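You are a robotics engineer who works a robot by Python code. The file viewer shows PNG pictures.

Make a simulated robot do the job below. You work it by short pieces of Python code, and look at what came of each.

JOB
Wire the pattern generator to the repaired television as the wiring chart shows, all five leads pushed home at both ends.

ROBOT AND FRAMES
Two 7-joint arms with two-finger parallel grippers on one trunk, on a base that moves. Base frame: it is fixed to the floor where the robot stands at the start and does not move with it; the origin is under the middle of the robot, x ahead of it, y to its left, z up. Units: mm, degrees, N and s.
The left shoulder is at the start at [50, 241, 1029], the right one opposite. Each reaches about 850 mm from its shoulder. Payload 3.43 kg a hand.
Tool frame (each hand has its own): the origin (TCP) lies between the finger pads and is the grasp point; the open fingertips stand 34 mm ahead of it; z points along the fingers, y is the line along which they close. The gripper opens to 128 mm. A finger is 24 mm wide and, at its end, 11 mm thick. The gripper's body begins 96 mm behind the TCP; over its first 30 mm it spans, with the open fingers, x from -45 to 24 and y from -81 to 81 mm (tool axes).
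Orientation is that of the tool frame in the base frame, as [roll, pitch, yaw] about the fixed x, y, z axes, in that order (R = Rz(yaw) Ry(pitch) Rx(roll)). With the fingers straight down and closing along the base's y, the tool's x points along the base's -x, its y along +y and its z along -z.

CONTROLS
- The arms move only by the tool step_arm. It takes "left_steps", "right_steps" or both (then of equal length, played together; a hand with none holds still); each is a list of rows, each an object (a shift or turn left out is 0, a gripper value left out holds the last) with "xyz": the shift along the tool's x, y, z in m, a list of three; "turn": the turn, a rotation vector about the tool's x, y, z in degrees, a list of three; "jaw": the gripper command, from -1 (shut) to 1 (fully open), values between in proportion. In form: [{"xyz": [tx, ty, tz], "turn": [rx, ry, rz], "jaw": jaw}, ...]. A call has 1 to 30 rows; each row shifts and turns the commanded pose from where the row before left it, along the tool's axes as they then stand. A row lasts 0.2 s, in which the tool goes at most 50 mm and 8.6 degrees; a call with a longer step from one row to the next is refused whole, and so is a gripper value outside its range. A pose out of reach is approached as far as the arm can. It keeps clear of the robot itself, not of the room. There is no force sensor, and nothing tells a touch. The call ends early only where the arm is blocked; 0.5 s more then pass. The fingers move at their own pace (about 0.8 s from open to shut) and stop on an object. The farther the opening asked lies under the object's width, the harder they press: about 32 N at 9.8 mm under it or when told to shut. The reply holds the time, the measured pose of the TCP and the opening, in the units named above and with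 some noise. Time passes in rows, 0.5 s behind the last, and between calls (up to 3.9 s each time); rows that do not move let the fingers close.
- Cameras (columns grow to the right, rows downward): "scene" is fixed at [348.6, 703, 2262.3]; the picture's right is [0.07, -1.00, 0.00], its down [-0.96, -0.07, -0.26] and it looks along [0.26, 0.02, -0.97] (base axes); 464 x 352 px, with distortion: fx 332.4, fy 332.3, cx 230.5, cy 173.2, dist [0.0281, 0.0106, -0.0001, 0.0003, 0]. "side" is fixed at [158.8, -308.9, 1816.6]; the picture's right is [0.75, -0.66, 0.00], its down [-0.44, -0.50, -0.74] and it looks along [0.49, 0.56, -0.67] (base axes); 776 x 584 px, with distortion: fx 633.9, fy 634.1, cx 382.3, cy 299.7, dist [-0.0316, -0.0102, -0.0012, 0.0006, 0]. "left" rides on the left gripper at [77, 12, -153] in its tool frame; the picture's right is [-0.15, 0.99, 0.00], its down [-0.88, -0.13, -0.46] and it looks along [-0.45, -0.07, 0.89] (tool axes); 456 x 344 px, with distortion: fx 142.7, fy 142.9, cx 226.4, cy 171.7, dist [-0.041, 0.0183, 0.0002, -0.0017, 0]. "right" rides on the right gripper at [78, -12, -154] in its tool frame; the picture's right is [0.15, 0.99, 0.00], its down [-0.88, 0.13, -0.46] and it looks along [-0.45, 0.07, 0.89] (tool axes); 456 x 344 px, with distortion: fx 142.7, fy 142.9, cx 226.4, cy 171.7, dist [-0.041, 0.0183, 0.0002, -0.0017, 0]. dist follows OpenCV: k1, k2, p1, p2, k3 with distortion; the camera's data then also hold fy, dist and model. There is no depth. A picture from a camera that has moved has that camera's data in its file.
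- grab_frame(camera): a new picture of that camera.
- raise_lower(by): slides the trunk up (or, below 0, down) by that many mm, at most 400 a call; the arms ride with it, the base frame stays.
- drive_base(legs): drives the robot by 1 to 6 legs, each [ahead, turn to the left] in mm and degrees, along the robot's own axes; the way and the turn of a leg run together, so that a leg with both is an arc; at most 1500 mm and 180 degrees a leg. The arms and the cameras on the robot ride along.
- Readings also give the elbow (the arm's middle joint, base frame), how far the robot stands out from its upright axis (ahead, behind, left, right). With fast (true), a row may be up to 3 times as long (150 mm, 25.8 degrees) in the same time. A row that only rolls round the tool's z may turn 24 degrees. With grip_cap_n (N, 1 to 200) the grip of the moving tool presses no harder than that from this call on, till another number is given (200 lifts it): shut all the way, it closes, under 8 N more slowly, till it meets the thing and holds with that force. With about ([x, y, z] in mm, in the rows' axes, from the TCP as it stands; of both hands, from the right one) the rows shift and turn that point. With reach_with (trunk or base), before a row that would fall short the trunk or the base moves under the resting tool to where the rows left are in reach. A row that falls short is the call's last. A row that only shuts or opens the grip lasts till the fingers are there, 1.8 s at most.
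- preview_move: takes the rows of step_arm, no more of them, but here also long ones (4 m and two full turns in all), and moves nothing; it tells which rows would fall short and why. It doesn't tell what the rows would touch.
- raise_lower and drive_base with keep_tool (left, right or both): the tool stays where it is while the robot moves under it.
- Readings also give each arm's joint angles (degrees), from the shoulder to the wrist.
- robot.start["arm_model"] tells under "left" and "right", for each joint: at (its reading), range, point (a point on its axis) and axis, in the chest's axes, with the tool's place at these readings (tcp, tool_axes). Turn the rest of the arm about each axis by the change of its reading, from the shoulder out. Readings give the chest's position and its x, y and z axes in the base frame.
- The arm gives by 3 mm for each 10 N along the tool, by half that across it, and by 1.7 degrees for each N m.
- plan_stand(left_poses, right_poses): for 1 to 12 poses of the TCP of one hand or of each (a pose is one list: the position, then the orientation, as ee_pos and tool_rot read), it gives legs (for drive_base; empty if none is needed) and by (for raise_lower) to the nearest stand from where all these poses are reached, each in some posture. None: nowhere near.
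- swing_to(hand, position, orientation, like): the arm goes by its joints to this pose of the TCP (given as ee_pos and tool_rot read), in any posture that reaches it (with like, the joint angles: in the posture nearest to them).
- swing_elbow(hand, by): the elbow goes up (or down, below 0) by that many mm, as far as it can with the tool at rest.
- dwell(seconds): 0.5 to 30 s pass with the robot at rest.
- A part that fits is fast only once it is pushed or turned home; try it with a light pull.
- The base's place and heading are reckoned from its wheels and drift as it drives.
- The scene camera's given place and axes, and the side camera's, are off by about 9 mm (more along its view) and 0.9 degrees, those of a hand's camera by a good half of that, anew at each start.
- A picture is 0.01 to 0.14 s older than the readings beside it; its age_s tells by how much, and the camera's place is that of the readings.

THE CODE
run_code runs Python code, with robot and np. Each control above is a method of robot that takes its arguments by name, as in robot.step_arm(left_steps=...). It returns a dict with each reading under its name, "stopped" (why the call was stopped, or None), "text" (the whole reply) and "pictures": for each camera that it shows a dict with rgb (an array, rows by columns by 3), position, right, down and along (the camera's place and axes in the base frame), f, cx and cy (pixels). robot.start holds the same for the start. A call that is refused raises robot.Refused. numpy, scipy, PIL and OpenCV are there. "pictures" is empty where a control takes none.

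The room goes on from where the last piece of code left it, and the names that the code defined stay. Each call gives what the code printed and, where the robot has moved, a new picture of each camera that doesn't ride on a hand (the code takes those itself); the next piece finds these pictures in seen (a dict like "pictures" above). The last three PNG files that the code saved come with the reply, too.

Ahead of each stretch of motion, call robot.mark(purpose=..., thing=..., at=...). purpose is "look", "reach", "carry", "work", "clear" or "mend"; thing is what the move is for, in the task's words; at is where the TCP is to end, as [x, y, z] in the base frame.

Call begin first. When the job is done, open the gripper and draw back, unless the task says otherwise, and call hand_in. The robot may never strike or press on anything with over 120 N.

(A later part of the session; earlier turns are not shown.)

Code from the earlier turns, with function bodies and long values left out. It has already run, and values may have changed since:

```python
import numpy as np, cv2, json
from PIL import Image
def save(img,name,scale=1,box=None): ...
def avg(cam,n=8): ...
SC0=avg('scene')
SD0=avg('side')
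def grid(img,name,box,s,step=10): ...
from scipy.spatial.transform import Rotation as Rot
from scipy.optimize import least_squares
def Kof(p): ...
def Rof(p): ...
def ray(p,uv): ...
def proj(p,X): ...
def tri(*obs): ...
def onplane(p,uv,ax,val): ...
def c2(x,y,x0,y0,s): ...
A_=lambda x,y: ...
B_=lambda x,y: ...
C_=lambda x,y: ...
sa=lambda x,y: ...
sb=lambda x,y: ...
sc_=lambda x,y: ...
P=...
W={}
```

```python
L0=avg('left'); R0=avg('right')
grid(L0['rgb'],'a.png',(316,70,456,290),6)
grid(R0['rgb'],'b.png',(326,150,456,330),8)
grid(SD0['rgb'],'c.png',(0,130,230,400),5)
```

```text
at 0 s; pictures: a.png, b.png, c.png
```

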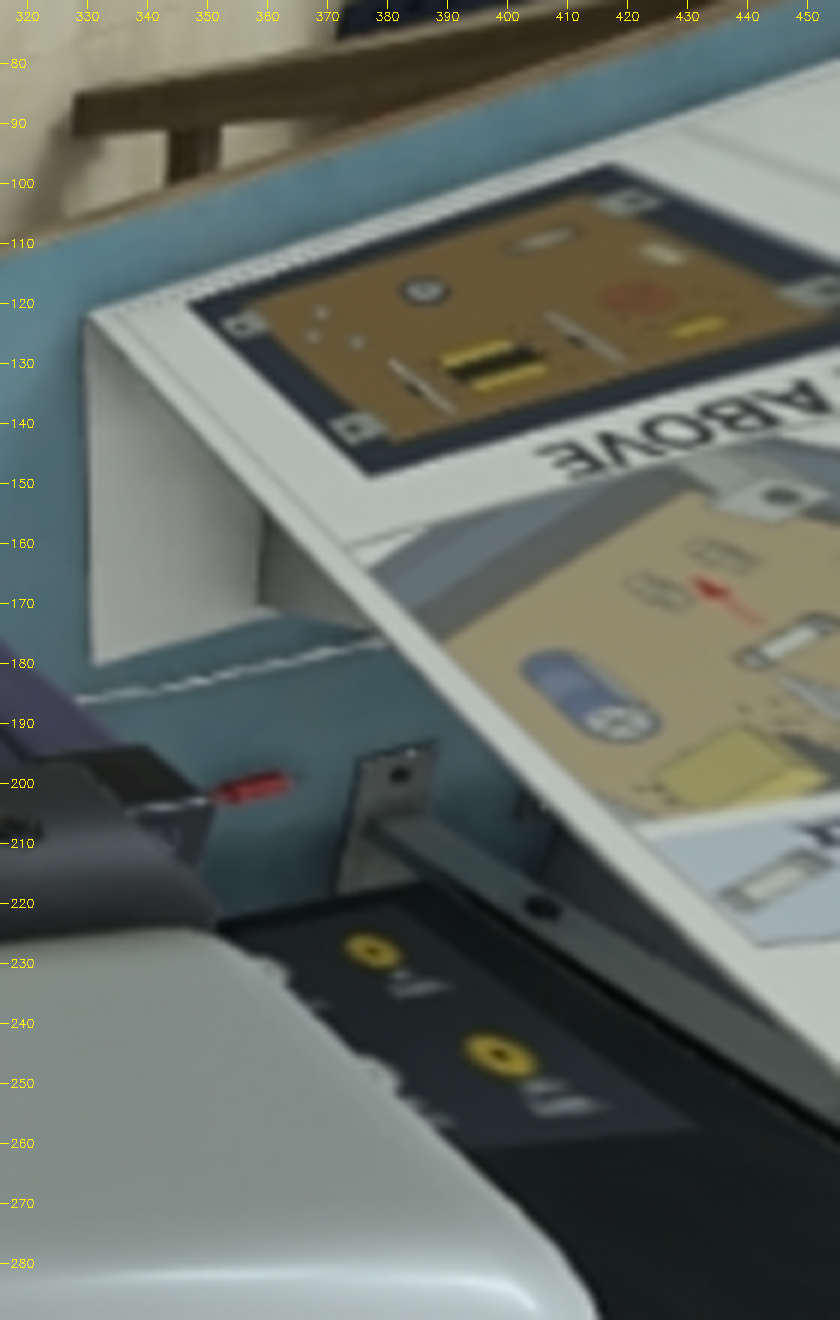

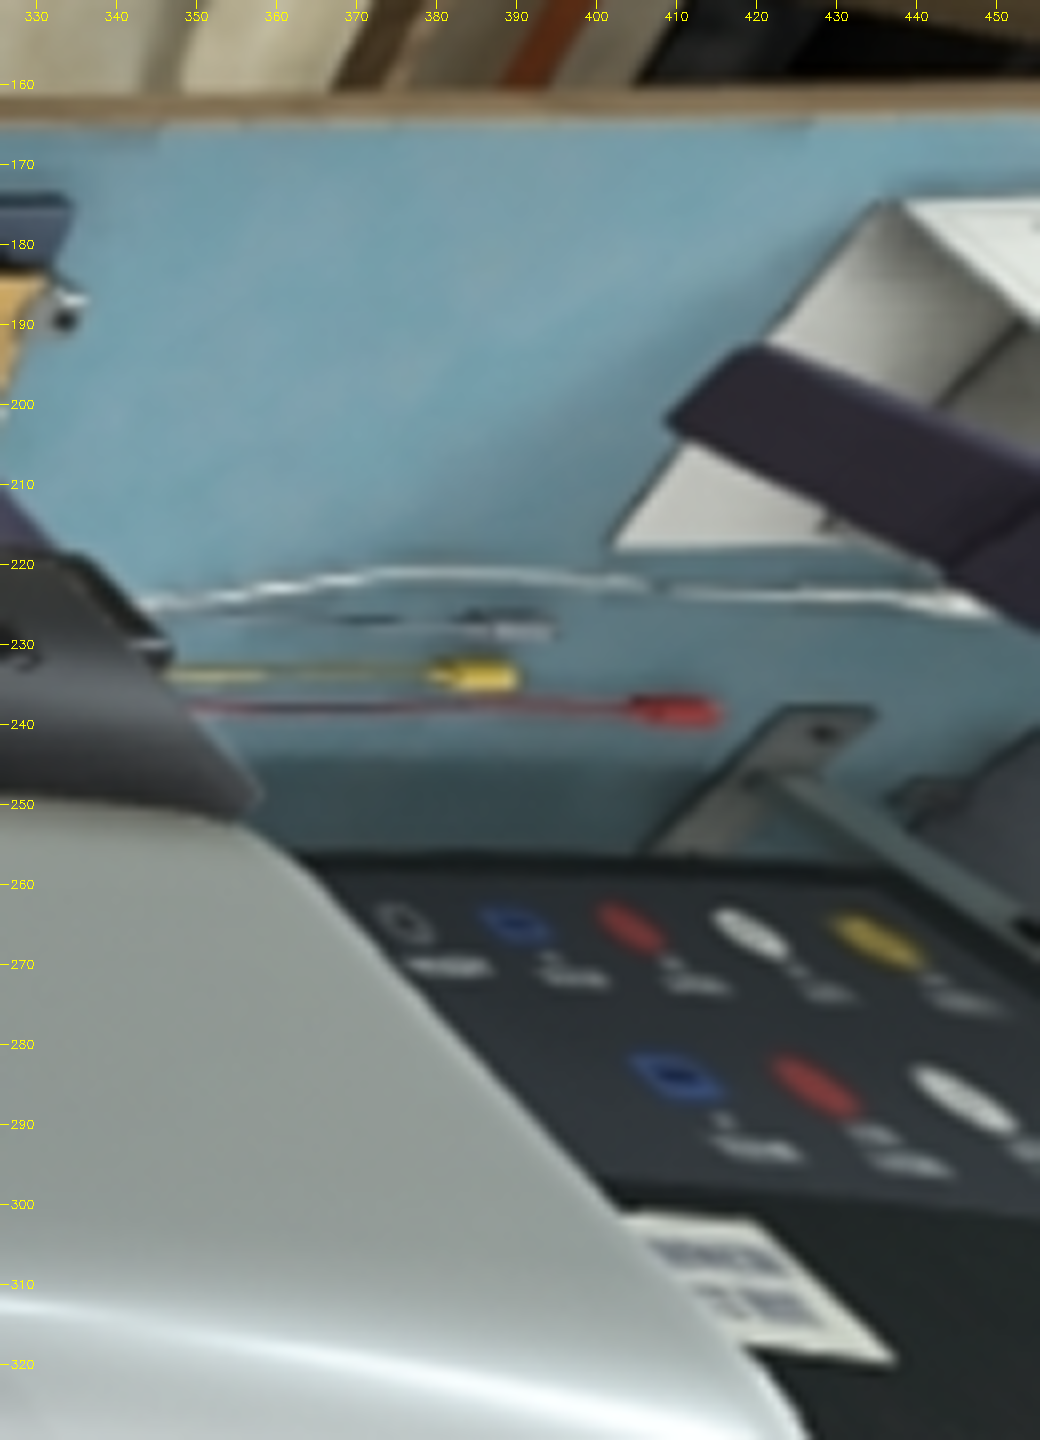

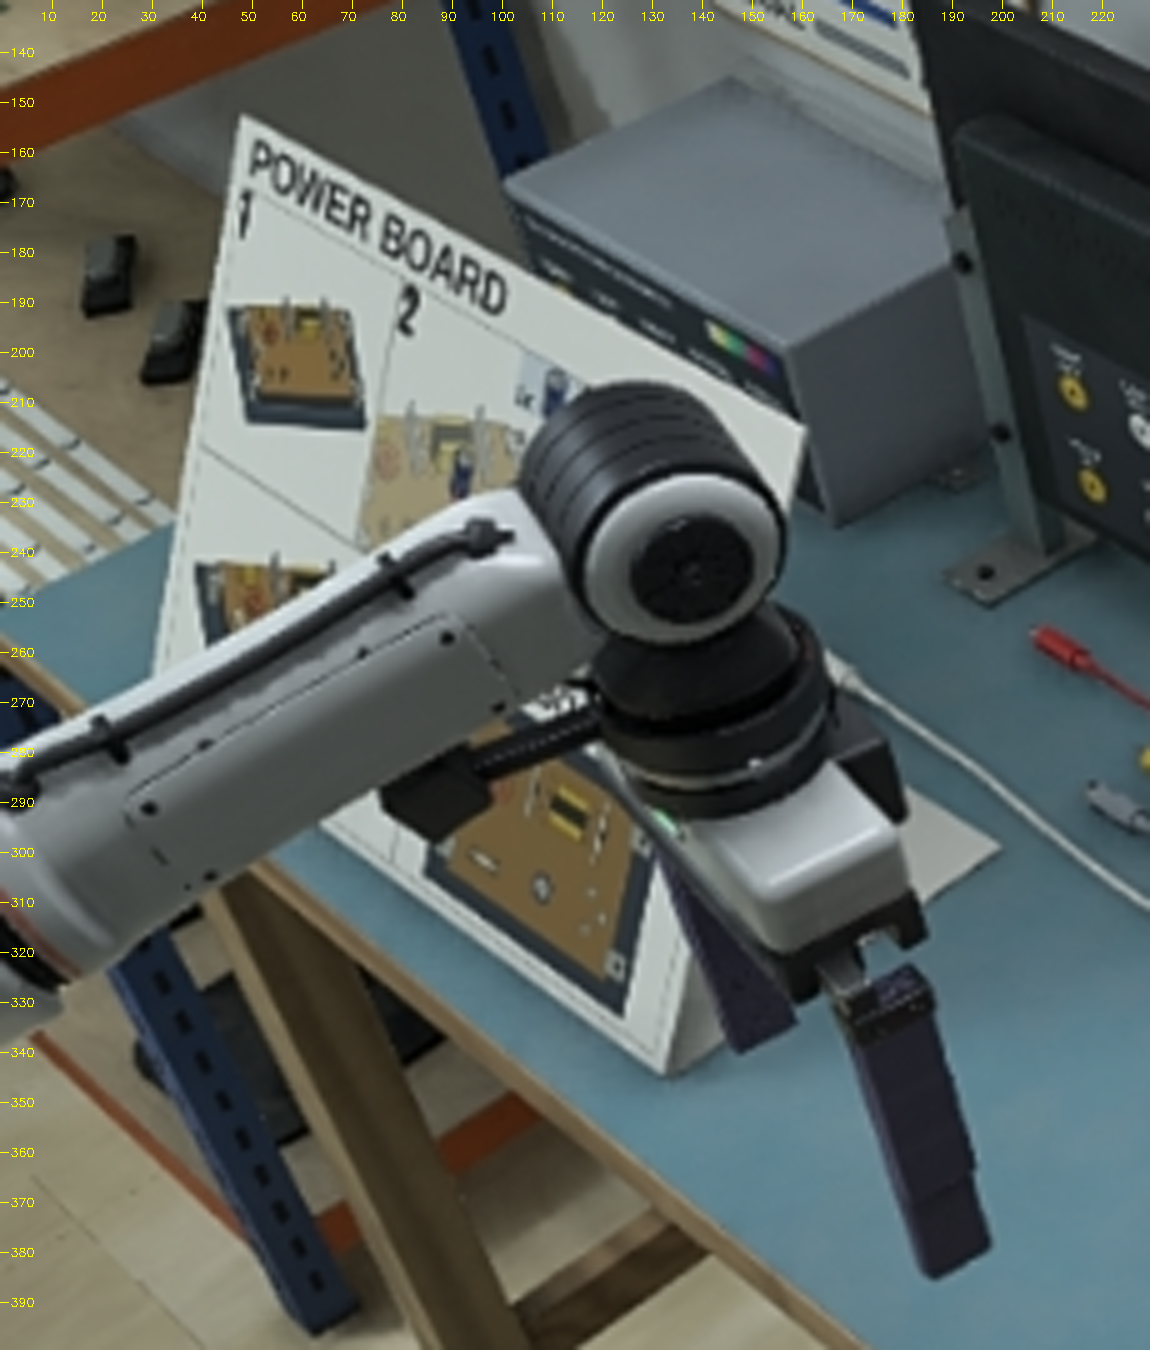

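```python
La=lambda x,y:c2(x,y,316,70,6); Rb=lambda x,y:c2(x,y,326,150,8); Sc=lambda x,y:c2(x,y,0,130,5); h25=lambda x,y:c2(x,y,0,0,2.5)
obs={k:{'sc':a,'sd':b} for k,(a,b) in P.items()}
obs['signTL']['sd']=Sc(242,116); obs['signBR']['sd']=Sc(668,1076); obs['signTR']['sd']=Sc(806,428)
obs['footL'].update(L=La(400,775),R=Rb(823,733))
obs['tvYl'].update(L=La(373,951),R=Rb(879,942)); obs['tvYu'].update(L=La(501,1056))
obs['tvWl'].update(R=Rb(751,934)); obs['tvRl'].update(R=Rb(631,929)); obs['tvBl'].update(R=Rb(515,925)); obs['tvA'].update(R=Rb(404,924))
obs['tvBu'].update(R=Rb(677,1077)); obs['tvRu'].update(R=Rb(817,1088)); obs['tvWu'].update(R=Rb(965,1099))
obs['redL'].update(L=La(262,785),R=Rb(688,713)); obs['yelL'].update(R=Rb(485,677))
obs['signBR'].update(L=La(88,316),R=Rb(885,200))
obs['signBase']=dict(L=La(93,665),R=Rb(613,549),sd=Sc(1001,847))
obs['screwL']=dict(L=La(543,907),sd=Sc(1001,433),sc=B_(185,465))
obs['whiteL']=dict(sc=B_(232,787),R=Rb(955,604))
obs['brNL']=dict(L=h25(528,431),R=Rb(64,320),sc=c2(1067,564,30,100,4))
obs['brFL']=dict(L=h25(558,497),sd=sc_(14,373),sc=C_(132,873))
obs['brFR']=dict(sd=sc_(306,574),sc=C_(634,831))
obs['signBL']=dict(sc=c2(346,674,30,100,4))
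obs.pop('signBL')
def Tof(r,h):
    T=np.eye(4); T[:3,:3]=Rot.from_euler('xyz',r[h+'_tool_rot'],degrees=True).as_matrix(); T[:3,3]=r[h+'_ee_pos']; return T
TL0=Tof(robot.start,'left'); TR0=Tof(robot.start,'right')
tp=lambda T,x:(T[:3,:3]@np.array(x,float).T).T+T[:3,3]
known=[('sd',tp(TL0,[12,-75,34]),Sc(928,1277)),('sd',tp(TL0,[-12,-75,34]),Sc(991,1245)),('sd',tp(TL0,[12,64,34]),Sc(740,1053)),('sd',tp(TL0,[-12,64,34]),Sc(797,1024)),
('L',tp(TL0,[12,64,34]),h25(677,372)),('L',tp(TL0,[12,-64,34]),h25(461,403)),('R',tp(TR0,[12,64,34]),h25(675,397)),('R',tp(TR0,[12,-64,34]),h25(447,363))]
cams0={'sc':SC0,'sd':SD0,'L':L0,'R':R0}
def adj(p,d):
    q=dict(p); M=Rot.from_rotvec(np.radians(d[3:6])).as_matrix()@Rof(p)
    q['position']=p['position']+d[:3]; q['right'],q['down'],q['along']=M.T; return q
names=list(obs); X0=np.array([tri(*[(cams0[c],uv) for c,uv in obs[k].items()])[0] for k in names])
def res(x):
    cs={c:adj(cams0[c],x[6*i:6*i+6]) for i,c in enumerate(cams0)}; X=x[24:].reshape(-1,3); r=[]
    for i,c in enumerate(cams0):
        s=1 if i<2 else .55; r+=list(x[6*i:6*i+3]/(6*s))+list(x[6*i+3:6*i+6]/(.55*s))
    for k,p in zip(names,X):
        for c,uv in obs[k].items(): r+=list((proj(cs[c],p)-uv)/.5)
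    for c,p,uv in known: r+=list((proj(cs[c],p)-uv)/1.)
    D=dict(zip(names,X)); zs=np.array([D[k][2] for k in('redL','yelL','redR','yelR','whiteR','greyR','blueR','blueL')]); r+=list((zs-zs.mean())/1.)
    zs=np.array([D[k][2] for k in('tvYl','tvWl','tvRl','tvBl','tvA')]); r+=list((zs-zs.mean())/.3)
    return np.array(r)
s=least_squares(res,np.r_[np.zeros(24),X0.ravel()],loss='soft_l1')
print(s.cost,len(s.fun)); print(s.x[:24].reshape(4,6).round(2).tolist())
CS={c:adj(cams0[c],s.x[6*i:6*i+6]) for i,c in enumerate(cams0)}
W=dict(zip(names,s.x[24:].reshape(-1,3)))
d=W['footL']-W['footR']; ang=np.arctan2(-d[0],d[1]); print('ang',np.degrees(ang))
Rb_=Rot.from_euler('z',ang).as_matrix()
for k in names: print(k,W[k]@Rb_, {c:(proj(CS[c],W[k])-uv).round(1).tolist() for c,uv in obs[k].items()})
for c,p,uv in known: print(c,proj(CS[c],p)-uv)
```

```text
18.722066107811752 243
[[0.0, 4.83, 5.15, -0.43, -1.15, -0.13], [5.72, 1.35, -1.94, -0.81, -0.03, -0.33], [-5.02, 0.55, 7.61, -0.14, -0.01, -0.08], [1.68, 0.99, 2.12, 0.61, -0.07, 0.3]]
ang 8.974634031657473
footL [836.6 869.2 799.2] {'sc': [0.0, -0.1], 'sd': [0.0, 0.1], 'L': [0.1, -0.2], 'R': [-0.0, 0.2]}
footR [836.6 487.3 800. ] {'sc': [0.0, -0.1], 'sd': [-0.0, 0.0]}
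tvYu [850.7 777.8 945.6] {'sc': [-0.1, 0.3], 'sd': [0.1, -0.1], 'L': [-0.0, -0.0]}
tvYl [851.3 778.7 889.2] {'sc': [0.2, 0.1], 'sd': [0.1, -0.1], 'L': [0.2, -0.1], 'R': [-0.1, -0.1]}
tvWu [850.3 727.4 945.1] {'sc': [-0.1, 0.2], 'sd': [0.0, 0.0], 'R': [-0.1, 0.1]}
tvWl [851.2 728.3 889.2] {'sc': [0.0, -0.1], 'sd': [0.0, 0.0], 'R': [0.1, -0.0]}
tvRu [850.3 677.9 945.2] {'sc': [0.0, -0.0], 'sd': [0.1, -0.0], 'R': [0.1, -0.1]}
tvRl [851.3 678.2 889.2] {'sc': [-0.0, 0.2], 'sd': [0.1, -0.1], 'R': [0.0, -0.0]}
tvBu [850.1 626.8 945.3] {'sc': [-0.1, 0.2], 'sd': [0.1, -0.1], 'R': [-0.0, -0.0]}
tvBl [851.3 627.4 889.2] {'sc': [-0.3, 0.5], 'sd': [0.3, 0.0], 'R': [0.0, 0.0]}
tvA [851.  577.  889.2] {'sc': [-0.1, 0.4], 'sd': [0.2, -0.1], 'R': [0.1, -0.1]}
redL [818.5 789.1 803.1] {'sc': [-0.3, 0.1], 'sd': [-0.4, 0.0], 'L': [-0.2, 0.4], 'R': [-0.2, 0.1]}
yelL [791.6 674.6 803.3] {'sc': [-0.2, 0.1], 'sd': [0.1, 0.1], 'R': [0.0, 0.0]}
greyL [757.7 672.6 801.2] {'sc': [-0.0, 0.0], 'sd': [0.0, -0.0]}
blueL [927.  436.2 803.5] {'sc': [-0.5, -0.1], 'sd': [0.1, 0.3]}
redR [819.  123.9 803. ] {'sc': [0.2, -0.1], 'sd': [-0.1, -0.0]}
yelR [793.2   8.1 803.1] {'sc': [0.1, -0.0], 'sd': [-0.0, -0.0]}
greyR [757.8   6.  803.1] {'sc': [0.1, -0.0], 'sd': [-0.0, -0.0]}
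whiteR [735.  198.4 803.1] {'sc': [-0.0, -0.0], 'sd': [0.0, 0.0]}
blueR [ 934.9 -228.   802.8] {'sc': [0.7, -0.0], 'sd': [-0.1, -0.1]}
genTFL [ 813.3 1225.1  907. ] {'sc': [-0.0, 0.2], 'sd': [0.1, -0.0]}
genTFR [812.8 966.9 909.9] {'sc': [0.1, -0.2], 'sd': [-0.1, 0.1]}
genBFR [813.8 968.2 794. ] {'sc': [0.0, -0.1], 'sd': [-0.0, 0.0]}
genTBL [ 960.8 1224.9  908.9] {'sc': [0.0, -0.1], 'sd': [-0.1, 0.0]}
chartTL [ 972.1 1241.6 1163.3] {'sc': [0.0, -0.0], 'sd': [-0.0, 0.0]}
chartTR [ 971.4  929.5 1166. ] {'sc': [-0.0, 0.0], 'sd': [0.0, -0.0]}
signTR [ 664.4  694.1 1061.5] {'sc': [0.1, -0.3], 'sd': [-0.1, 0.1]}
tvTR [ 896.9  457.7 1111.4] {'sc': [0.1, -0.2], 'sd': [-0.1, 0.1]}
postR [872.  486.7 995.9] {'sc': [-0.0, 0.1], 'sd': [0.1, -0.0]}
signTL [ 651.  1117.6 1059.2] {'sc': [0.0, -0.0], 'sd': [-0.0, 0.0]}
signBR [516.1 690.7 796.7] {'sc': [0.1, -0.3], 'sd': [0.0, 0.4], 'L': [0.2, -0.1], 'R': [0.1, 0.3]}
signBase [705.6 694.8 798.9] {'L': [0.0, 0.1], 'R': [0.0, -0.1], 'sd': [-0.0, 0.0]}
screwL [862.8 868.7 874.3] {'L': [-0.2, -0.0], 'sd': [-0.2, -0.2], 'sc': [-0.0, -0.1]}
whiteL [737.2 864.7 797.8] {'sc': [0.2, -0.7], 'R': [0.1, -0.4]}
brNL [543.6 344.7 835.3] {'L': [0.0, -0.1], 'R': [-0.1, 0.1], 'sc': [0.0, 0.1]}
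brFL [645.2 346.4 833.1] {'L': [-0.0, 0.7], 'sd': [-0.1, 0.3], 'sc': [-0.3, 0.0]}
brFR [645.4 125.9 834.5] {'sd': [-0.1, 0.0], 'sc': [0.1, -0.1]}
sd [0.4 0.1]
sd [ 0.5 -0.8]
sd [-0.9 -0.2]
sd [-0.1 -0.7]
L [ 0.6 -0.4]
L [-0.7 -0.2]
R [-0.3 -0.2]
R [0.1 0.3]
at 0 s; pictures: none, as the robot has not moved
```

```python
ANG=ang; RB=Rb_.copy()   # bench axes -> base
def U(p): return np.array(p,float)@RB
def B(p): return RB@np.array(p,float)
# gripper body in tool frame from own camera
def tool_ray(cam,T,uv):
    o,d=ray(cam,uv); return T[:3,:3].T@(o-T[:3,3]),T[:3,:3].T@d
for nm,uv in dict(railL=(312,548),railR=(832,487),bodyL=(275,622),bodyR=(882,563),bodyLb=(138,800),bodyRb=(1043,742),carR=(862,487)).items():
    o,d=tool_ray(CS['L'],TL0,h25(*uv)); print(nm,[ (o+d*(x-o[0])/d[0]) for x in (24,20)])
print('bench edge',[U(onplane(CS['sc'],uv,2,796)) for uv in [(83,276),(150,268),(270,259),(400,248)]])
print('wall',[U(onplane(CS['sc'],uv,2,796)) for uv in [C_(10,195),C_(700,135),C_(1390,92)]])
print('bench left',U(onplane(CS['sc'],A_(450,900),2,796)))
print('shelf foot',U(onplane(CS['sd'],Sc(322,1335),2,0)),U(onplane(CS['L'],h25(932,185),2,0)),'bench leg',U(onplane(CS['sd'],(110,438),2,0)),U(onplane(CS['L'],h25(822,222),2,0)))
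print('knee',tri((CS['L'],h25(385,222)),(CS['R'],h25(610,207))),tri((CS['L'],h25(262,245)),(CS['R'],h25(475,182))))
print('tv housing top',U(onplane(CS['sd'],sb(748,262),0,0)) )
def onU(p,uv,ax,val):
    o,d=ray(p,uv); o=U(o); d=U(d); return o+d*(val-o[ax])/d[ax]
print('housing TR',onU(CS['sd'],sb(748,262),0,851),'BR',onU(CS['sd'],sb(803,775),0,851),'TL',onU(CS['sd'],sa(808,935),0,851))
print('screen back TR',onU(CS['sd'],sb(950,155),2,1111),'housing back',onU(CS['sd'],sb(812,215),2,1030))
print('gen sockets',[onU(CS['sc'],A_(*uv),0,813) for uv in [(547,753),(662,748),(775,742),(888,735),(995,725)]], onU(CS['sd'],sa(180,1190),0,813))
print('gusset',onU(CS['L'],La(258,605),2,799),onU(CS['L'],La(262,515),2,799),onU(CS['R'],Rb(825,525),2,799))
def boxpts(x0,x1,y0,y1,z0,z1): return np.array([[x,y,z] for x in(x0,x1) for y in(y0,y1) for z in(z0,z1)],float)
EDG=[(0,1),(2,3),(4,5),(6,7),(0,2),(1,3),(4,6),(5,7),(0,4),(1,5),(2,6),(3,7)]
def overlay(p,box,s,segs,name,step=20):
    x0,y0,x1,y1=box
    im=cv2.resize(np.ascontiguousarray(p['rgb'][y0:y1,x0:x1]),None,fx=s,fy=s,interpolation=cv2.INTER_CUBIC)
    for a,b,c in segs:
        q=(np.atleast_2d(proj(p,[a,b]))-[x0,y0]+.5)*s
        if np.abs(q).max()<1e4: cv2.line(im,tuple(int(v) for v in q[0]*16),tuple(int(v) for v in q[1]*16),c,1,cv2.LINE_AA,4)
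    Image.fromarray(im).save(name)
def boxsegs(T,b,c=(255,255,0)):
    q=tp(T,boxpts(*b)); return [(q[i],q[j],c) for i,j in EDG]
def ringsegs(T,r,z,c=(0,255,0)):
    a=np.linspace(0,2*np.pi,25); q=tp(T,np.c_[r*np.cos(a),r*np.sin(a),z+0*a]); return [(q[i],q[i+1],c) for i in range(24)]
for T,nm,bx,sy in((TL0,'a.png',(60,190,220,400),12),(TR0,'b.png',(200,370,400,584),-12)):
    sg=boxsegs(T,(-24,24,-62,62,-140,-96))+boxsegs(T,(65,97,sy-16,sy+16,-178,-148),(255,0,0))+ringsegs(T,40,-170)+ringsegs(T,40,-236)
    overlay(CS['sd'],bx,6,sg,nm)
```

```text
railL [array([ 24. , -65.1, -92.2]), array([ 20. , -70.3, -87.6])]
railR [array([ 24. ,  65.6, -92.5]), array([ 20. ,  69.3, -87.9])]
bodyL [array([  24. ,  -58.6, -113.6]), array([  20. ,  -63.4, -110.4])]
bodyR [array([  24. ,   60.4, -114.5]), array([  20. ,   63.7, -111.4])]
bodyLb [array([  24. ,  -57.2, -138.8]), array([  20. ,  -61.9, -137.3])]
bodyRb [array([  24. ,   57.9, -139.3]), array([  20. ,   61.1, -137.9])]
carR [array([ 24. ,  71.6, -93.8]), array([ 20. ,  75.8, -89.3])]
bench edge [array([ 481.4, 1248.6,  796. ]), array([487.4, 971. , 796. ]), array([479. , 459.8, 796. ]), array([ 478.2, -102.9,  796. ])]
wall [array([972.3, 349.8, 796. ]), array([974.3,  21.5, 796. ]), array([ 967.4, -304.4,  796. ])]
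bench left [ 763.  1252.9  796. ]
shelf foot [ 515.4 1465.6    0. ] [ 532.6 1468.6    0. ] bench leg [ 519.8 1178.8    0. ] [ 533.  1176.4    0. ]
knee (array([203.1, 138.8, 370. ]), array([1.3, 1.3])) (array([ 203.2, -124.6,  377.5]), array([2.1, 2.1]))
tv housing top [ -89.  -563.3 2022.9]
housing TR [ 851.   516.9 1061.1] BR [851.  517.6 858.6] TL [ 851.   832.5 1064.4]
screen back TR [ 877.5  455.  1111. ] housing back [ 912.6  555.  1030. ]
gen sockets [array([ 813. , 1192.5,  847.9]), array([ 813. , 1146.5,  839.6]), array([ 813. , 1099.9,  833.3]), array([ 813. , 1052.2,  828.8]), array([ 813. , 1005.1,  830.7])] [ 813.  1197.9  847.6]
gusset [693.2 777.7 799. ] [639.9 774.1 799. ] [688.8 777.7 799. ]
at 0 s; pictures: a.png, b.png
```

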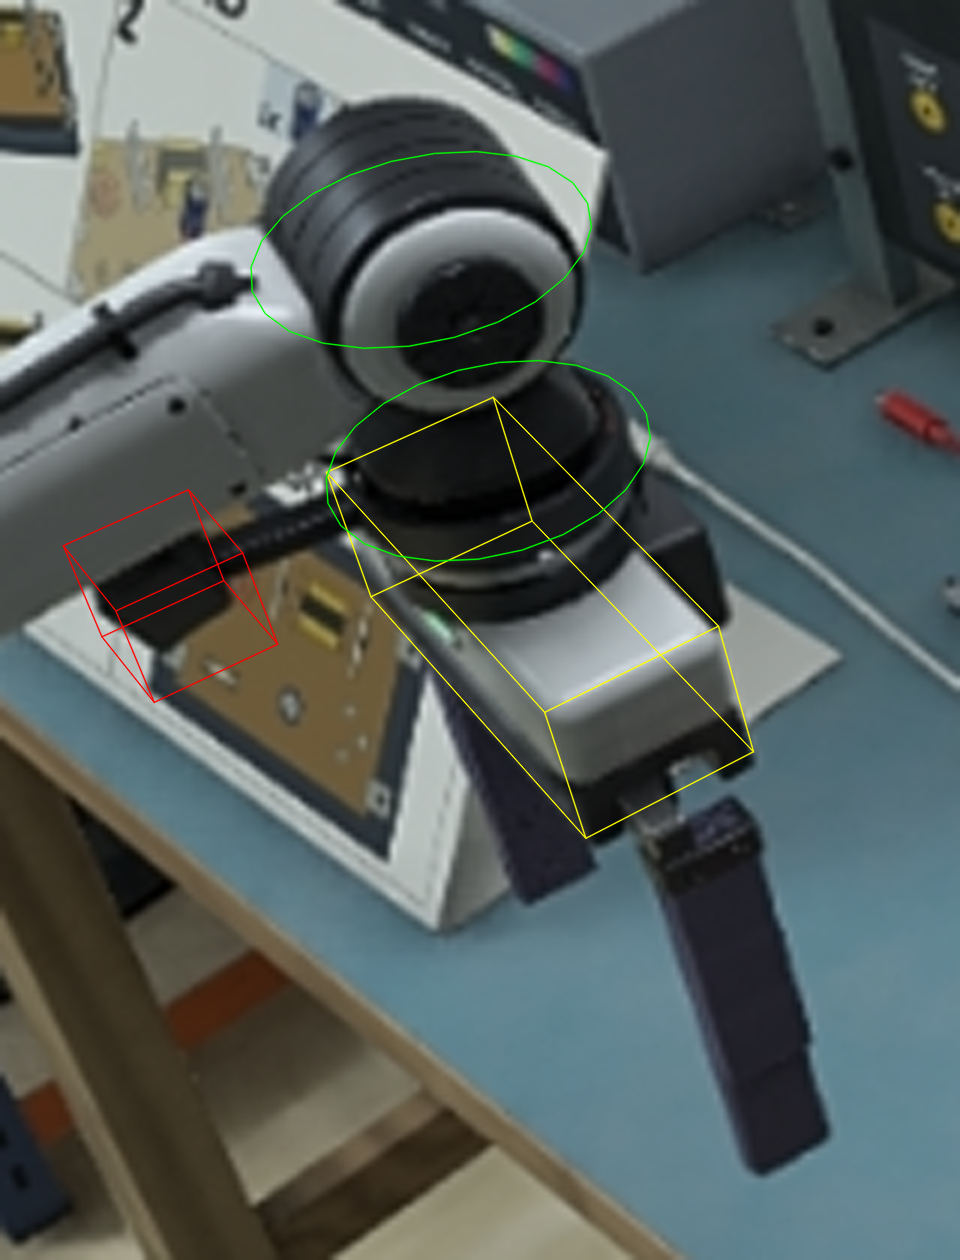

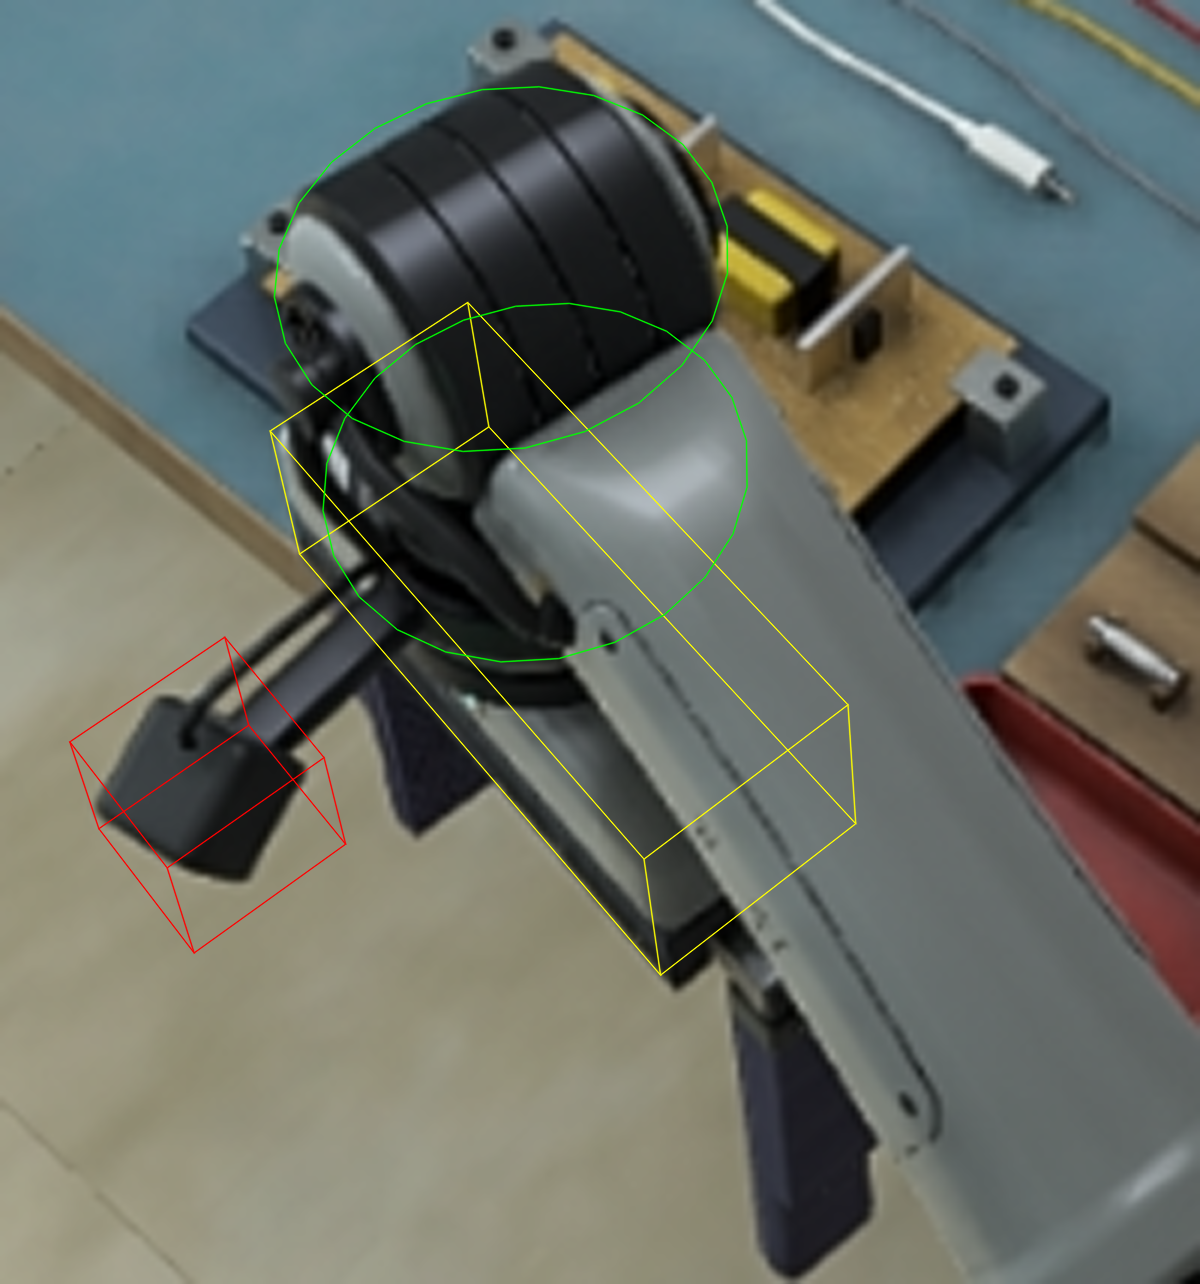

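```python
AM=robot.start['arm_model']
def fk(h,q):
    m=AM[h]; R_=np.eye(3); t=np.zeros(3); pts=[];axs=[]
    for i in range(7):
        a=np.array(m['axis'][i]); a=a/np.linalg.norm(a); p=np.array(m['point'][i])
        pts.append(R_@p+t); axs.append(R_@a)
        Ri=Rot.from_rotvec(a*np.radians(q[i]-m['at'][i])).as_matrix()
        t=t+R_@(p-Ri@p); R_=R_@Ri
    T=np.eye(4); T[:3,:3]=R_@Rot.from_matrix(np.array(m['tool_axes']).T).as_matrix(); T[:3,3]=R_@np.array(m['tcp'])+t
    return T,np.array(pts),np.array(axs)
def swivel(h,pts):
    s,e,w=pts[1],pts[3],pts[5]; n=(w-s)/np.linalg.norm(w-s); up=np.array([0,0,1.]); up-=n*(up@n); up/=np.linalg.norm(up)
    out=np.cross(up,n)*(1 if h=='left' else -1); d=e-s
    return np.degrees(np.arctan2(d@up,d@out))
def ik(h,T,q0,sw=None):
    lo,hi=np.array(AM[h]['range']).T
    def f(q):
        A,p,_=fk(h,q); r=np.r_[A[:3,3]-T[:3,3],5*np.degrees(Rot.from_matrix(T[:3,:3].T@A[:3,:3]).as_rotvec())]
        return np.r_[r,0.1*(swivel(h,p)-sw)] if sw is not None else np.r_[r,.01*(q-q0)]
    s=least_squares(f,np.clip(q0,lo+2.1,hi-2.1),bounds=(lo+2,hi-2),max_nfev=60); return s.x,np.linalg.norm(s.fun[:6])
def Rtool(az,pitch,opt):
    # plug points along azimuth az (bench axes); fingers lean 'pitch' towards the plug's tip; opt A: camera at cable side, B: camera at tip side
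    a=np.radians(az); d=np.array([np.cos(a),np.sin(a),0]); t=np.radians(pitch)
    z=np.array([0,0,-1.])*np.cos(t)+d*np.sin(t); x=d*np.cos(t)+np.array([0,0,1.])*np.sin(t)
    if opt=='A': x=-x
    return np.c_[x,np.cross(z,x),z]
def mk(R_,p): T=np.eye(4); T[:3,:3]=R_; T[:3,3]=p; return T
def gpose(g,az,pitch,opt,gz=28):
    R_=Rtool(az,pitch,opt); return mk(R_,np.array(g,float)-R_[:,2]*gz)
for h in('left','right'): print(h,swivel(h,fk(h,AM[h]['at'])[1]))
chest=np.array([300,600,1215.])
tests=[('left','stage',gpose([720,540,803],90,-3,'A')),('left','stage2',gpose([770,460,803],90,-3,'A')),('left','corr',gpose([770,800,960],0,-3,'A')),('left','genY',gpose([793,1196,840],0,-3,'A')),('left','genG',gpose([770,996,840],0,-3,'A')),
('right','whiteR',gpose([735,198,803],-90,25,'B')),('right','yelR',gpose([793,8,803],-90,25,'B')),('right','lift',gpose([560,60,1120],-90,45,'B')),('right','tvY',gpose([831,778,889],0,25,'B')),('right','tvYpre',gpose([808,778,889],0,25,'B')),('right','tvA',gpose([831,577,889],0,25,'B')),('right','blueL',gpose([895,432,803],90,30,'B'))]
for h,n,T in tests:
    T=T.copy(); T[:3,3]-=chest
    for sw in (0,35):
        q0=np.array([60,60,-20,70,100,-70,0.]) if h=='left' else np.array([60,60,0,70,-100,70,60.])
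        q,e=ik(h,T,q0,sw); p=fk(h,q)[1]; print(h,n,sw,q,round(e,1),'elbow',p[3]+chest,'sw',round(swivel(h,p)))
print(robot.preview_move(left_steps=[{'xyz':[-.1,0,0]}]))
```

```text
left 14.5038237365448
right -1.3026419037714483
left stage 0 [  76.2    3.  -100.3   80.5   78.5  -74.2  170. ] 0.0 elbow [ 650.8  837.7 1137.7] sw 0
left stage 35 [  78.4    2.5 -103.    80.2   81.2  -72.   170. ] 1.1 elbow [ 653.2  835.2 1147.9] sw 3
left stage2 0 [  75.6  -17.4 -100.2   45.9   85.3  -73.6  154.9] 0.0 elbow [ 629.9  729.7 1139.5] sw 0
left stage2 35 [  85.7  -21.  -121.6   46.   110.5  -63.2  153.4] 0.1 elbow [ 631.7  714.2 1183.2] sw 27
left corr 0 [ 91.   41.9 -89.8  96.5  93.3 -92.5  54.7] 0.0 elbow [ 594.1 1033.2 1219.5] sw 0
left corr 35 [ 121.    32.4 -132.4   96.6  117.9  -67.1   47.6] 0.0 elbow [ 588.   994.9 1342.3] sw 35
left genY 0 [ 71.5  55.7 -78.1  38.5  85.4 -82.6 -17.8] 0.0 elbow [ 532.4 1086.1 1158.3] sw 0
left genY 35 [  90.4   53.2 -126.7   38.5  119.   -71.3  -20.3] 0.0 elbow [ 548.4 1079.9 1204.3] sw 35
left genG 0 [ 69.   60.9 -80.6  85.8  81.8 -83.   24.7] 0.0 elbow [ 507.9 1102.5 1157.8] sw 0
left genG 35 [ 109.    52.2 -140.9   85.9  108.2  -59.    22.5] 0.0 elbow [ 544.2 1078.3 1265.4] sw 35
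right whiteR 0 [  61.9   55.3  -84.8   99.5 -126.1   93.5  137.7] 0.0 elbow [ 521.   115.5 1125.7] sw 0
right whiteR 35 [ 100.2   45.2 -138.3   99.5 -105.4   69.1  149.5] 0.0 elbow [ 576.9  148.4 1240.8] sw 35
right yelR 0 [  58.4   58.5  -72.8   66.4 -126.1   78.7  102.9] 0.0 elbow [ 504.8  104.5 1126.8] sw 0
right yelR 35 [  91.9   54.6 -130.7   66.4  -99.5   60.9  110.8] 0.0 elbow [ 542.3  115.1 1208.3] sw 35
right lift 0 [  26.6  111.9  -13.1  138.2 -102.1  113.   123.5] 0.0 elbow [ 317.5   69.6 1323.4] sw 13
right lift 35 [ 17.6 131.6 -14.  138.2 -94.3  92.4 126.5] 0.0 elbow [ 307.2  124.  1413.7] sw 35
right tvY 0 [  77.4  -21.   -91.    54.2 -126.2   80.    78.7] 3.6 elbow [ 625.4  488.6 1153.1] sw -9
right tvY 35 [  79.5  -21.   -94.2   54.4 -122.5   78.3   79.9] 3.9 elbow [ 627.3  488.5 1162.2] sw -4
right tvYpre 0 [  81.5  -20.9  -97.5   59.  -119.7   79.    84.9] 0.0 elbow [ 629.   488.  1170.8] sw 0
right tvYpre 35 [  84.   -21.  -100.8   59.5 -115.8   76.8   86.3] 1.0 elbow [ 630.4  488.2 1181.9] sw 5
right tvA 0 [  81.9   16.9  -96.1   96.1 -123.8   79.1   84.2] 0.0 elbow [ 649.   287.7 1170.2] sw 0
right tvA 35 [ 106.2    7.7 -125.6   96.1 -105.1   55.1   95.9] 0.0 elbow [ 650.3  333.2 1290.2] sw 35
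right blueL 0 [ 70.5  28.2 -87.8  45.5 -66.2  66.4 -83. ] 0.0 elbow [ 616.7  230.  1121.6] sw 0
right blueL 35 [  84.5   24.3 -126.5   45.5  -28.9   56.3  -93.5] 0.0 elbow [ 636.7  246.  1175.7] sw 35
{'stopped': None, 'text': 'every row is in reach', 'every row is in reach': '', 'pictures': {}}
at 0 s; pictures: scene, side
```

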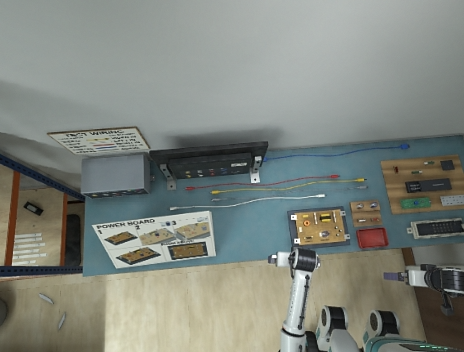

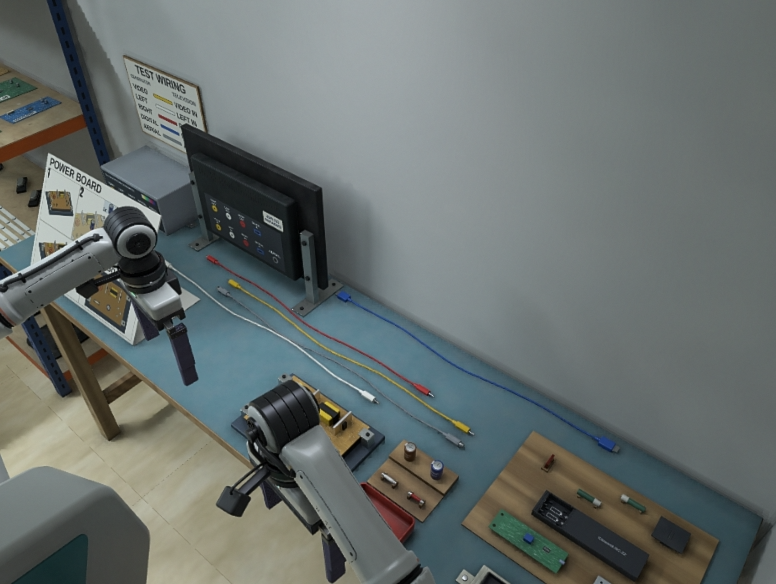

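```python
ZB=796.
# obstacles in bench axes: (centre, rotation, half sizes)
def obox(x0,x1,y0,y1,z0,z1): return (np.array([x0+x1,y0+y1,z0+z1])/2,np.eye(3),np.array([x1-x0,y1-y0,z1-z0])/2)
def make_obs():
    O={'housing':obox(851,880,516,834,858,1064),'screen':obox(877,898,455,900,830,1112),'postR':obox(862,882,476,497,796,997),'postL':obox(862,882,858,879,796,997),
       'gen':obox(813,962,967,1226,796,910),'wall':obox(968,1100,-900,1500,0,2500),'board':obox(515,672,100,375,796,865)}
    a=np.array([516,691,797.]); b=np.array([664,694,1062.]); c=np.array([651,1118,1060.])
    e1=(b-a)/np.linalg.norm(b-a); e2=c-b; e2-=e1*(e1@e2); w=np.linalg.norm(e2); e2/=w
    O['sign']=((a+c)/2,np.c_[e1,e2,np.cross(e1,e2)],np.array([np.linalg.norm(b-a)/2,w/2+2,4]))
    return O
OB=make_obs()
def sdist(o,P_):
    q=np.abs((P_-o[0])@o[1])-o[2]; return np.linalg.norm(np.maximum(q,0),axis=1)+np.minimum(q.max(1),0)
def hand_pts(h,op=30):
    s=1 if h=='left' else -1; P_=[]
    for x in(-24,24):
        for y in np.linspace(-66,66,7):
            for z in(-94,-115,-140): P_.append((x,y,z,0))
    for y in(-30,0,30):
        for z in(-96,-120,-140): P_.append((-45,y,z,0))
    for z in(-160,-185,-210): P_.append((0,0,z,38))
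    P_.append((0,0,-236,44)); P_.append((83,12*s,-163,21)); P_.append((55,8*s,-168,12))
    for y in(-1,1):
        for x in(-12,12):
            for z in np.linspace(-90,34,6): P_.append((x,y*(op/2+(11 if z>0 else 17)),z,0))
    return np.array(P_,float)
def clear_hand(h,T,op=30):
    hp=hand_pts(h,op); X=tp(T,hp[:,:3]); d={k:(sdist(o,X)-hp[:,3]).min() for k,o in OB.items()}; k=min(d,key=d.get); return round(d[k]),k
def arm_pts(p):
    t=np.linspace(0,1,9)[:,None]; return np.r_[p[1]+(p[3]-p[1])*t,p[3]+(p[5]-p[3])*t],np.r_[np.full(9,55.),np.linspace(55,42,9)]
def clear_arm(p):
    X,r=arm_pts(p); d={k:(sdist(o,X)-r).min() for k,o in OB.items()}; k=min(d,key=d.get); return round(d[k]),k
tests=[('left','stage',gpose([690,500,803],75,-3,'A')),('left','stage2',gpose([770,480,803],85,-3,'A')),('left','genY',gpose([793,1196,840],0,-3,'A')),('left','genG',gpose([770,996,840],0,-3,'A')),
('right','yelR',gpose([793,8,803],-90,25,'B')),('right','tvY',gpose([831,778,889],0,25,'B')),('right','tvYpre',gpose([808,778,889],0,25,'B')),('right','blueL',gpose([895,432,803],90,30,'B'))]
print([(n,clear_hand(h,T)) for h,n,T in tests])
for st in [(300,600,0),(300,630,0),(280,620,0),(310,600,5),(320,620,0)]:
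    C=mk(Rot.from_euler('z',st[2],degrees=True).as_matrix(),[st[0],st[1],1228]); print(st)
    for h,n,T in tests:
        q0=np.array([80,30,-100,70,100,-70,60.]) if h=='left' else np.array([80,30,-100,70,-100,70,60.])
        q,e=ik(h,np.linalg.inv(C)@T,q0,25); p=fk(h,q)[1]; print('  ',n,q,round(e,1),'sw',round(swivel(h,p)),clear_arm(tp(C,p)))
```

```text
[('stage', (89, 'housing')), ('stage2', (15, 'housing')), ('genY', (4, 'gen')), ('genG', (25, 'sign')), ('yelR', (70, 'board')), ('tvY', (7, 'housing')), ('tvYpre', (21, 'sign')), ('blueL', (7, 'wall'))]
(300, 600, 0)
   stage [  89.5   -9.8 -121.    77.3   98.2  -57.   159.7] 0.0 sw 25 (45, 'sign')
   stage2 [  84.7  -17.1 -120.8   50.2  107.3  -61.9  149.4] 0.0 sw 25 (41, 'housing')
   genY [  83.    53.9 -111.6   36.6  109.   -73.5  -19.7] 0.0 sw 25 (44, 'sign')
   genG [  98.    56.5 -125.3   84.9   99.1  -64.7   24.4] 0.0 sw 25 (53, 'sign')
   yelR [  81.1   56.7 -113.9   64.7 -107.9   65.3  109.4] 0.0 sw 25 (133, 'wall')
   tvY [  76.8  -21.   -93.    53.7 -125.7   78.1   79.3] 4.5 sw -7 (37, 'sign')
   tvYpre [  80.7  -21.   -99.2   58.5 -119.7   77.3   85.5] 0.9 sw 1 (34, 'sign')
   blueL [  79.1   25.1 -115.3   43.   -39.8   58.5  -91.1] 0.0 sw 25 (31, 'wall')
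(300, 630, 0)
   stage [  88.4  -15.2 -120.8   70.4  100.8  -58.1  157.9] 0.0 sw 25 (42, 'sign')
   stage2 [  75.5  -21.  -104.8   40.    90.   -70.9  147.5] 1.0 sw 4 (18, 'sign')
   genY [  86.4   56.5 -114.7   47.6  107.3  -71.4  -11.6] 0.0 sw 25 (54, 'sign')
   genG [  98.1   54.  -125.3   87.5   98.4  -64.2   29.5] 0.0 sw 25 (56, 'sign')
   yelR [  79.2   57.  -111.8   59.  -106.5   63.6  103.4] 0.0 sw 25 (133, 'wall')
   tvY [  93.   -19.5 -115.9   61.1 -100.7   64.8   87.7] 0.0 sw 25 (47, 'sign')
   tvYpre [  94.1  -18.7 -115.5   67.1 -102.3   66.    92.9] 0.0 sw 25 (34, 'sign')
   blueL [  78.4   27.1 -114.4   40.5  -39.4   61.1  -94.6] 0.0 sw 25 (31, 'wall')
(280, 620, 0)
   stage [  88.   -13.8 -120.8   67.9  101.9  -58.6  153.8] 0.0 sw 25 (41, 'sign')
   stage2 [  73.8  -21.  -100.6   35.2   86.8  -72.4  142.7] 2.3 sw 0 (17, 'sign')
   genY [  82.6   49.7 -111.5   33.4  109.7  -74.2  -18.6] 0.0 sw 25 (42, 'sign')
   genG [  96.2   51.9 -123.4   81.1  100.5  -65.3   25.2] 0.0 sw 25 (52, 'sign')
   yelR [  78.7   52.7 -111.5   53.7 -104.7   64.   102. ] 0.0 sw 25 (133, 'wall')
   tvY [  86.7  -21.  -108.4   51.8 -107.3   68.5   80.4] 0.3 sw 14 (45, 'sign')
   tvYpre [  91.7  -21.  -114.6   58.9 -101.7   66.    87.1] 0.0 sw 23 (34, 'sign')
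   blueL [  76.    19.3 -113.6   26.   -37.    66.7  -98.3] 0.0 sw 25 (31, 'wall')
(310, 600, 5)
   stage [  89.   -15.6 -120.9   73.9   99.6  -57.6  156.9] 0.0 sw 25 (44, 'sign')
   stage2 [  76.6  -21.  -107.1   44.9   91.3  -70.   147.3] 0.6 sw 7 (21, 'sign')
   genY [  82.5   45.5 -111.7   31.1  109.9  -74.6  -21.5] 0.0 sw 25 (41, 'sign')
   genG [  96.1   49.6 -123.2   82.1  100.   -65.2   23.6] 0.0 sw 25 (52, 'sign')
   yelR [  80.6   67.5 -113.5   73.1 -110.9   65.3  112.6] 0.0 sw 25 (133, 'wall')
   tvY [  93.1  -18.4 -115.9   61.8 -100.9   66.6   92. ] 0.0 sw 25 (47, 'sign')
   tvYpre [  94.1  -17.9 -115.6   67.3 -102.2   67.8   96.9] 0.0 sw 25 (34, 'sign')
   blueL [  80.9   37.4 -115.8   57.5  -43.3   52.5  -86.4] 0.0 sw 25 (31, 'wall')
(320, 620, 0)
   stage [  89.5  -13.2 -121.    77.2   98.   -57.   163.1] 0.0 sw 25 (46, 'sign')
   stage2 [  84.8  -19.7 -121.    51.2  106.9  -61.7  153. ] 0.0 sw 25 (41, 'housing')
   genY [  87.9   60.8 -116.    52.7  106.3  -70.5  -11. ] 0.0 sw 25 (57, 'sign')
   genG [ 100.1   57.8 -127.5   92.    96.8  -63.6   30.3] 0.0 sw 25 (57, 'sign')
   yelR [  80.8   60.9 -113.6   67.4 -109.2   64.3  108.4] 0.0 sw 25 (133, 'wall')
   tvY [  93.5  -20.7 -115.6   63.5 -101.3   65.9   91.2] 0.0 sw 25 (47, 'sign')
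   tvYpre [  94.5  -20.2 -115.3   69.1 -102.7   67.1   96.2] 0.0 sw 25 (34, 'sign')
   blueL [  80.4   31.4 -115.8   51.9  -41.8   55.7  -89.9] 0.0 sw 25 (31, 'wall')
at 0 s; pictures: none, as the robot has not moved
```

```python
robot.mark(purpose='reach',thing='white lead',at=[392,485,1225])
r=robot.raise_lower(by=195); print(r['text'])
L1=avg('left',4); R1=avg('right',4); rr1=r
save(L1['rgb'],'l.png',2.5); save(R1['rgb'],'r.png',2.5)
```

```text
t: 2.9
left_ee_pos: [390.6, 484.3, 1225.7]
left_tool_rot: [-179.8, 0.0, -179.8]
left_opening: 128.1
left_joint angles: [-11.1, 121.5, 23.6, 83.5, 120.2, -102.5, 6.5]
left_elbow: [100.7, 499.3, 1387.5]
right_ee_pos: [365.3, 67.7, 1228.8]
right_tool_rot: [179.9, 0.0, 179.9]
right_opening: 127.9
right_joint angles: [111.6, -2.9, -69.5, 76.9, -71.9, 112.5, -92.6]
right_elbow: [332.7, -209.0, 1341.1]
trunk travel left (down, up): [-395.0, 6.0]
robot x, y, heading: [0.7, 0.3, -0.2]
stands out: [436.0, 280.0, 567.0, 295.0]
chest position: [-0.5, -0.4, 1223.7]
chest axes: [[1.0, 0.0, 0.0], [0.0, 1.0, 0.0], [0.0, 0.0, 1.0]]
at 3 s; pictures: scene, side, l.png, r.png
```

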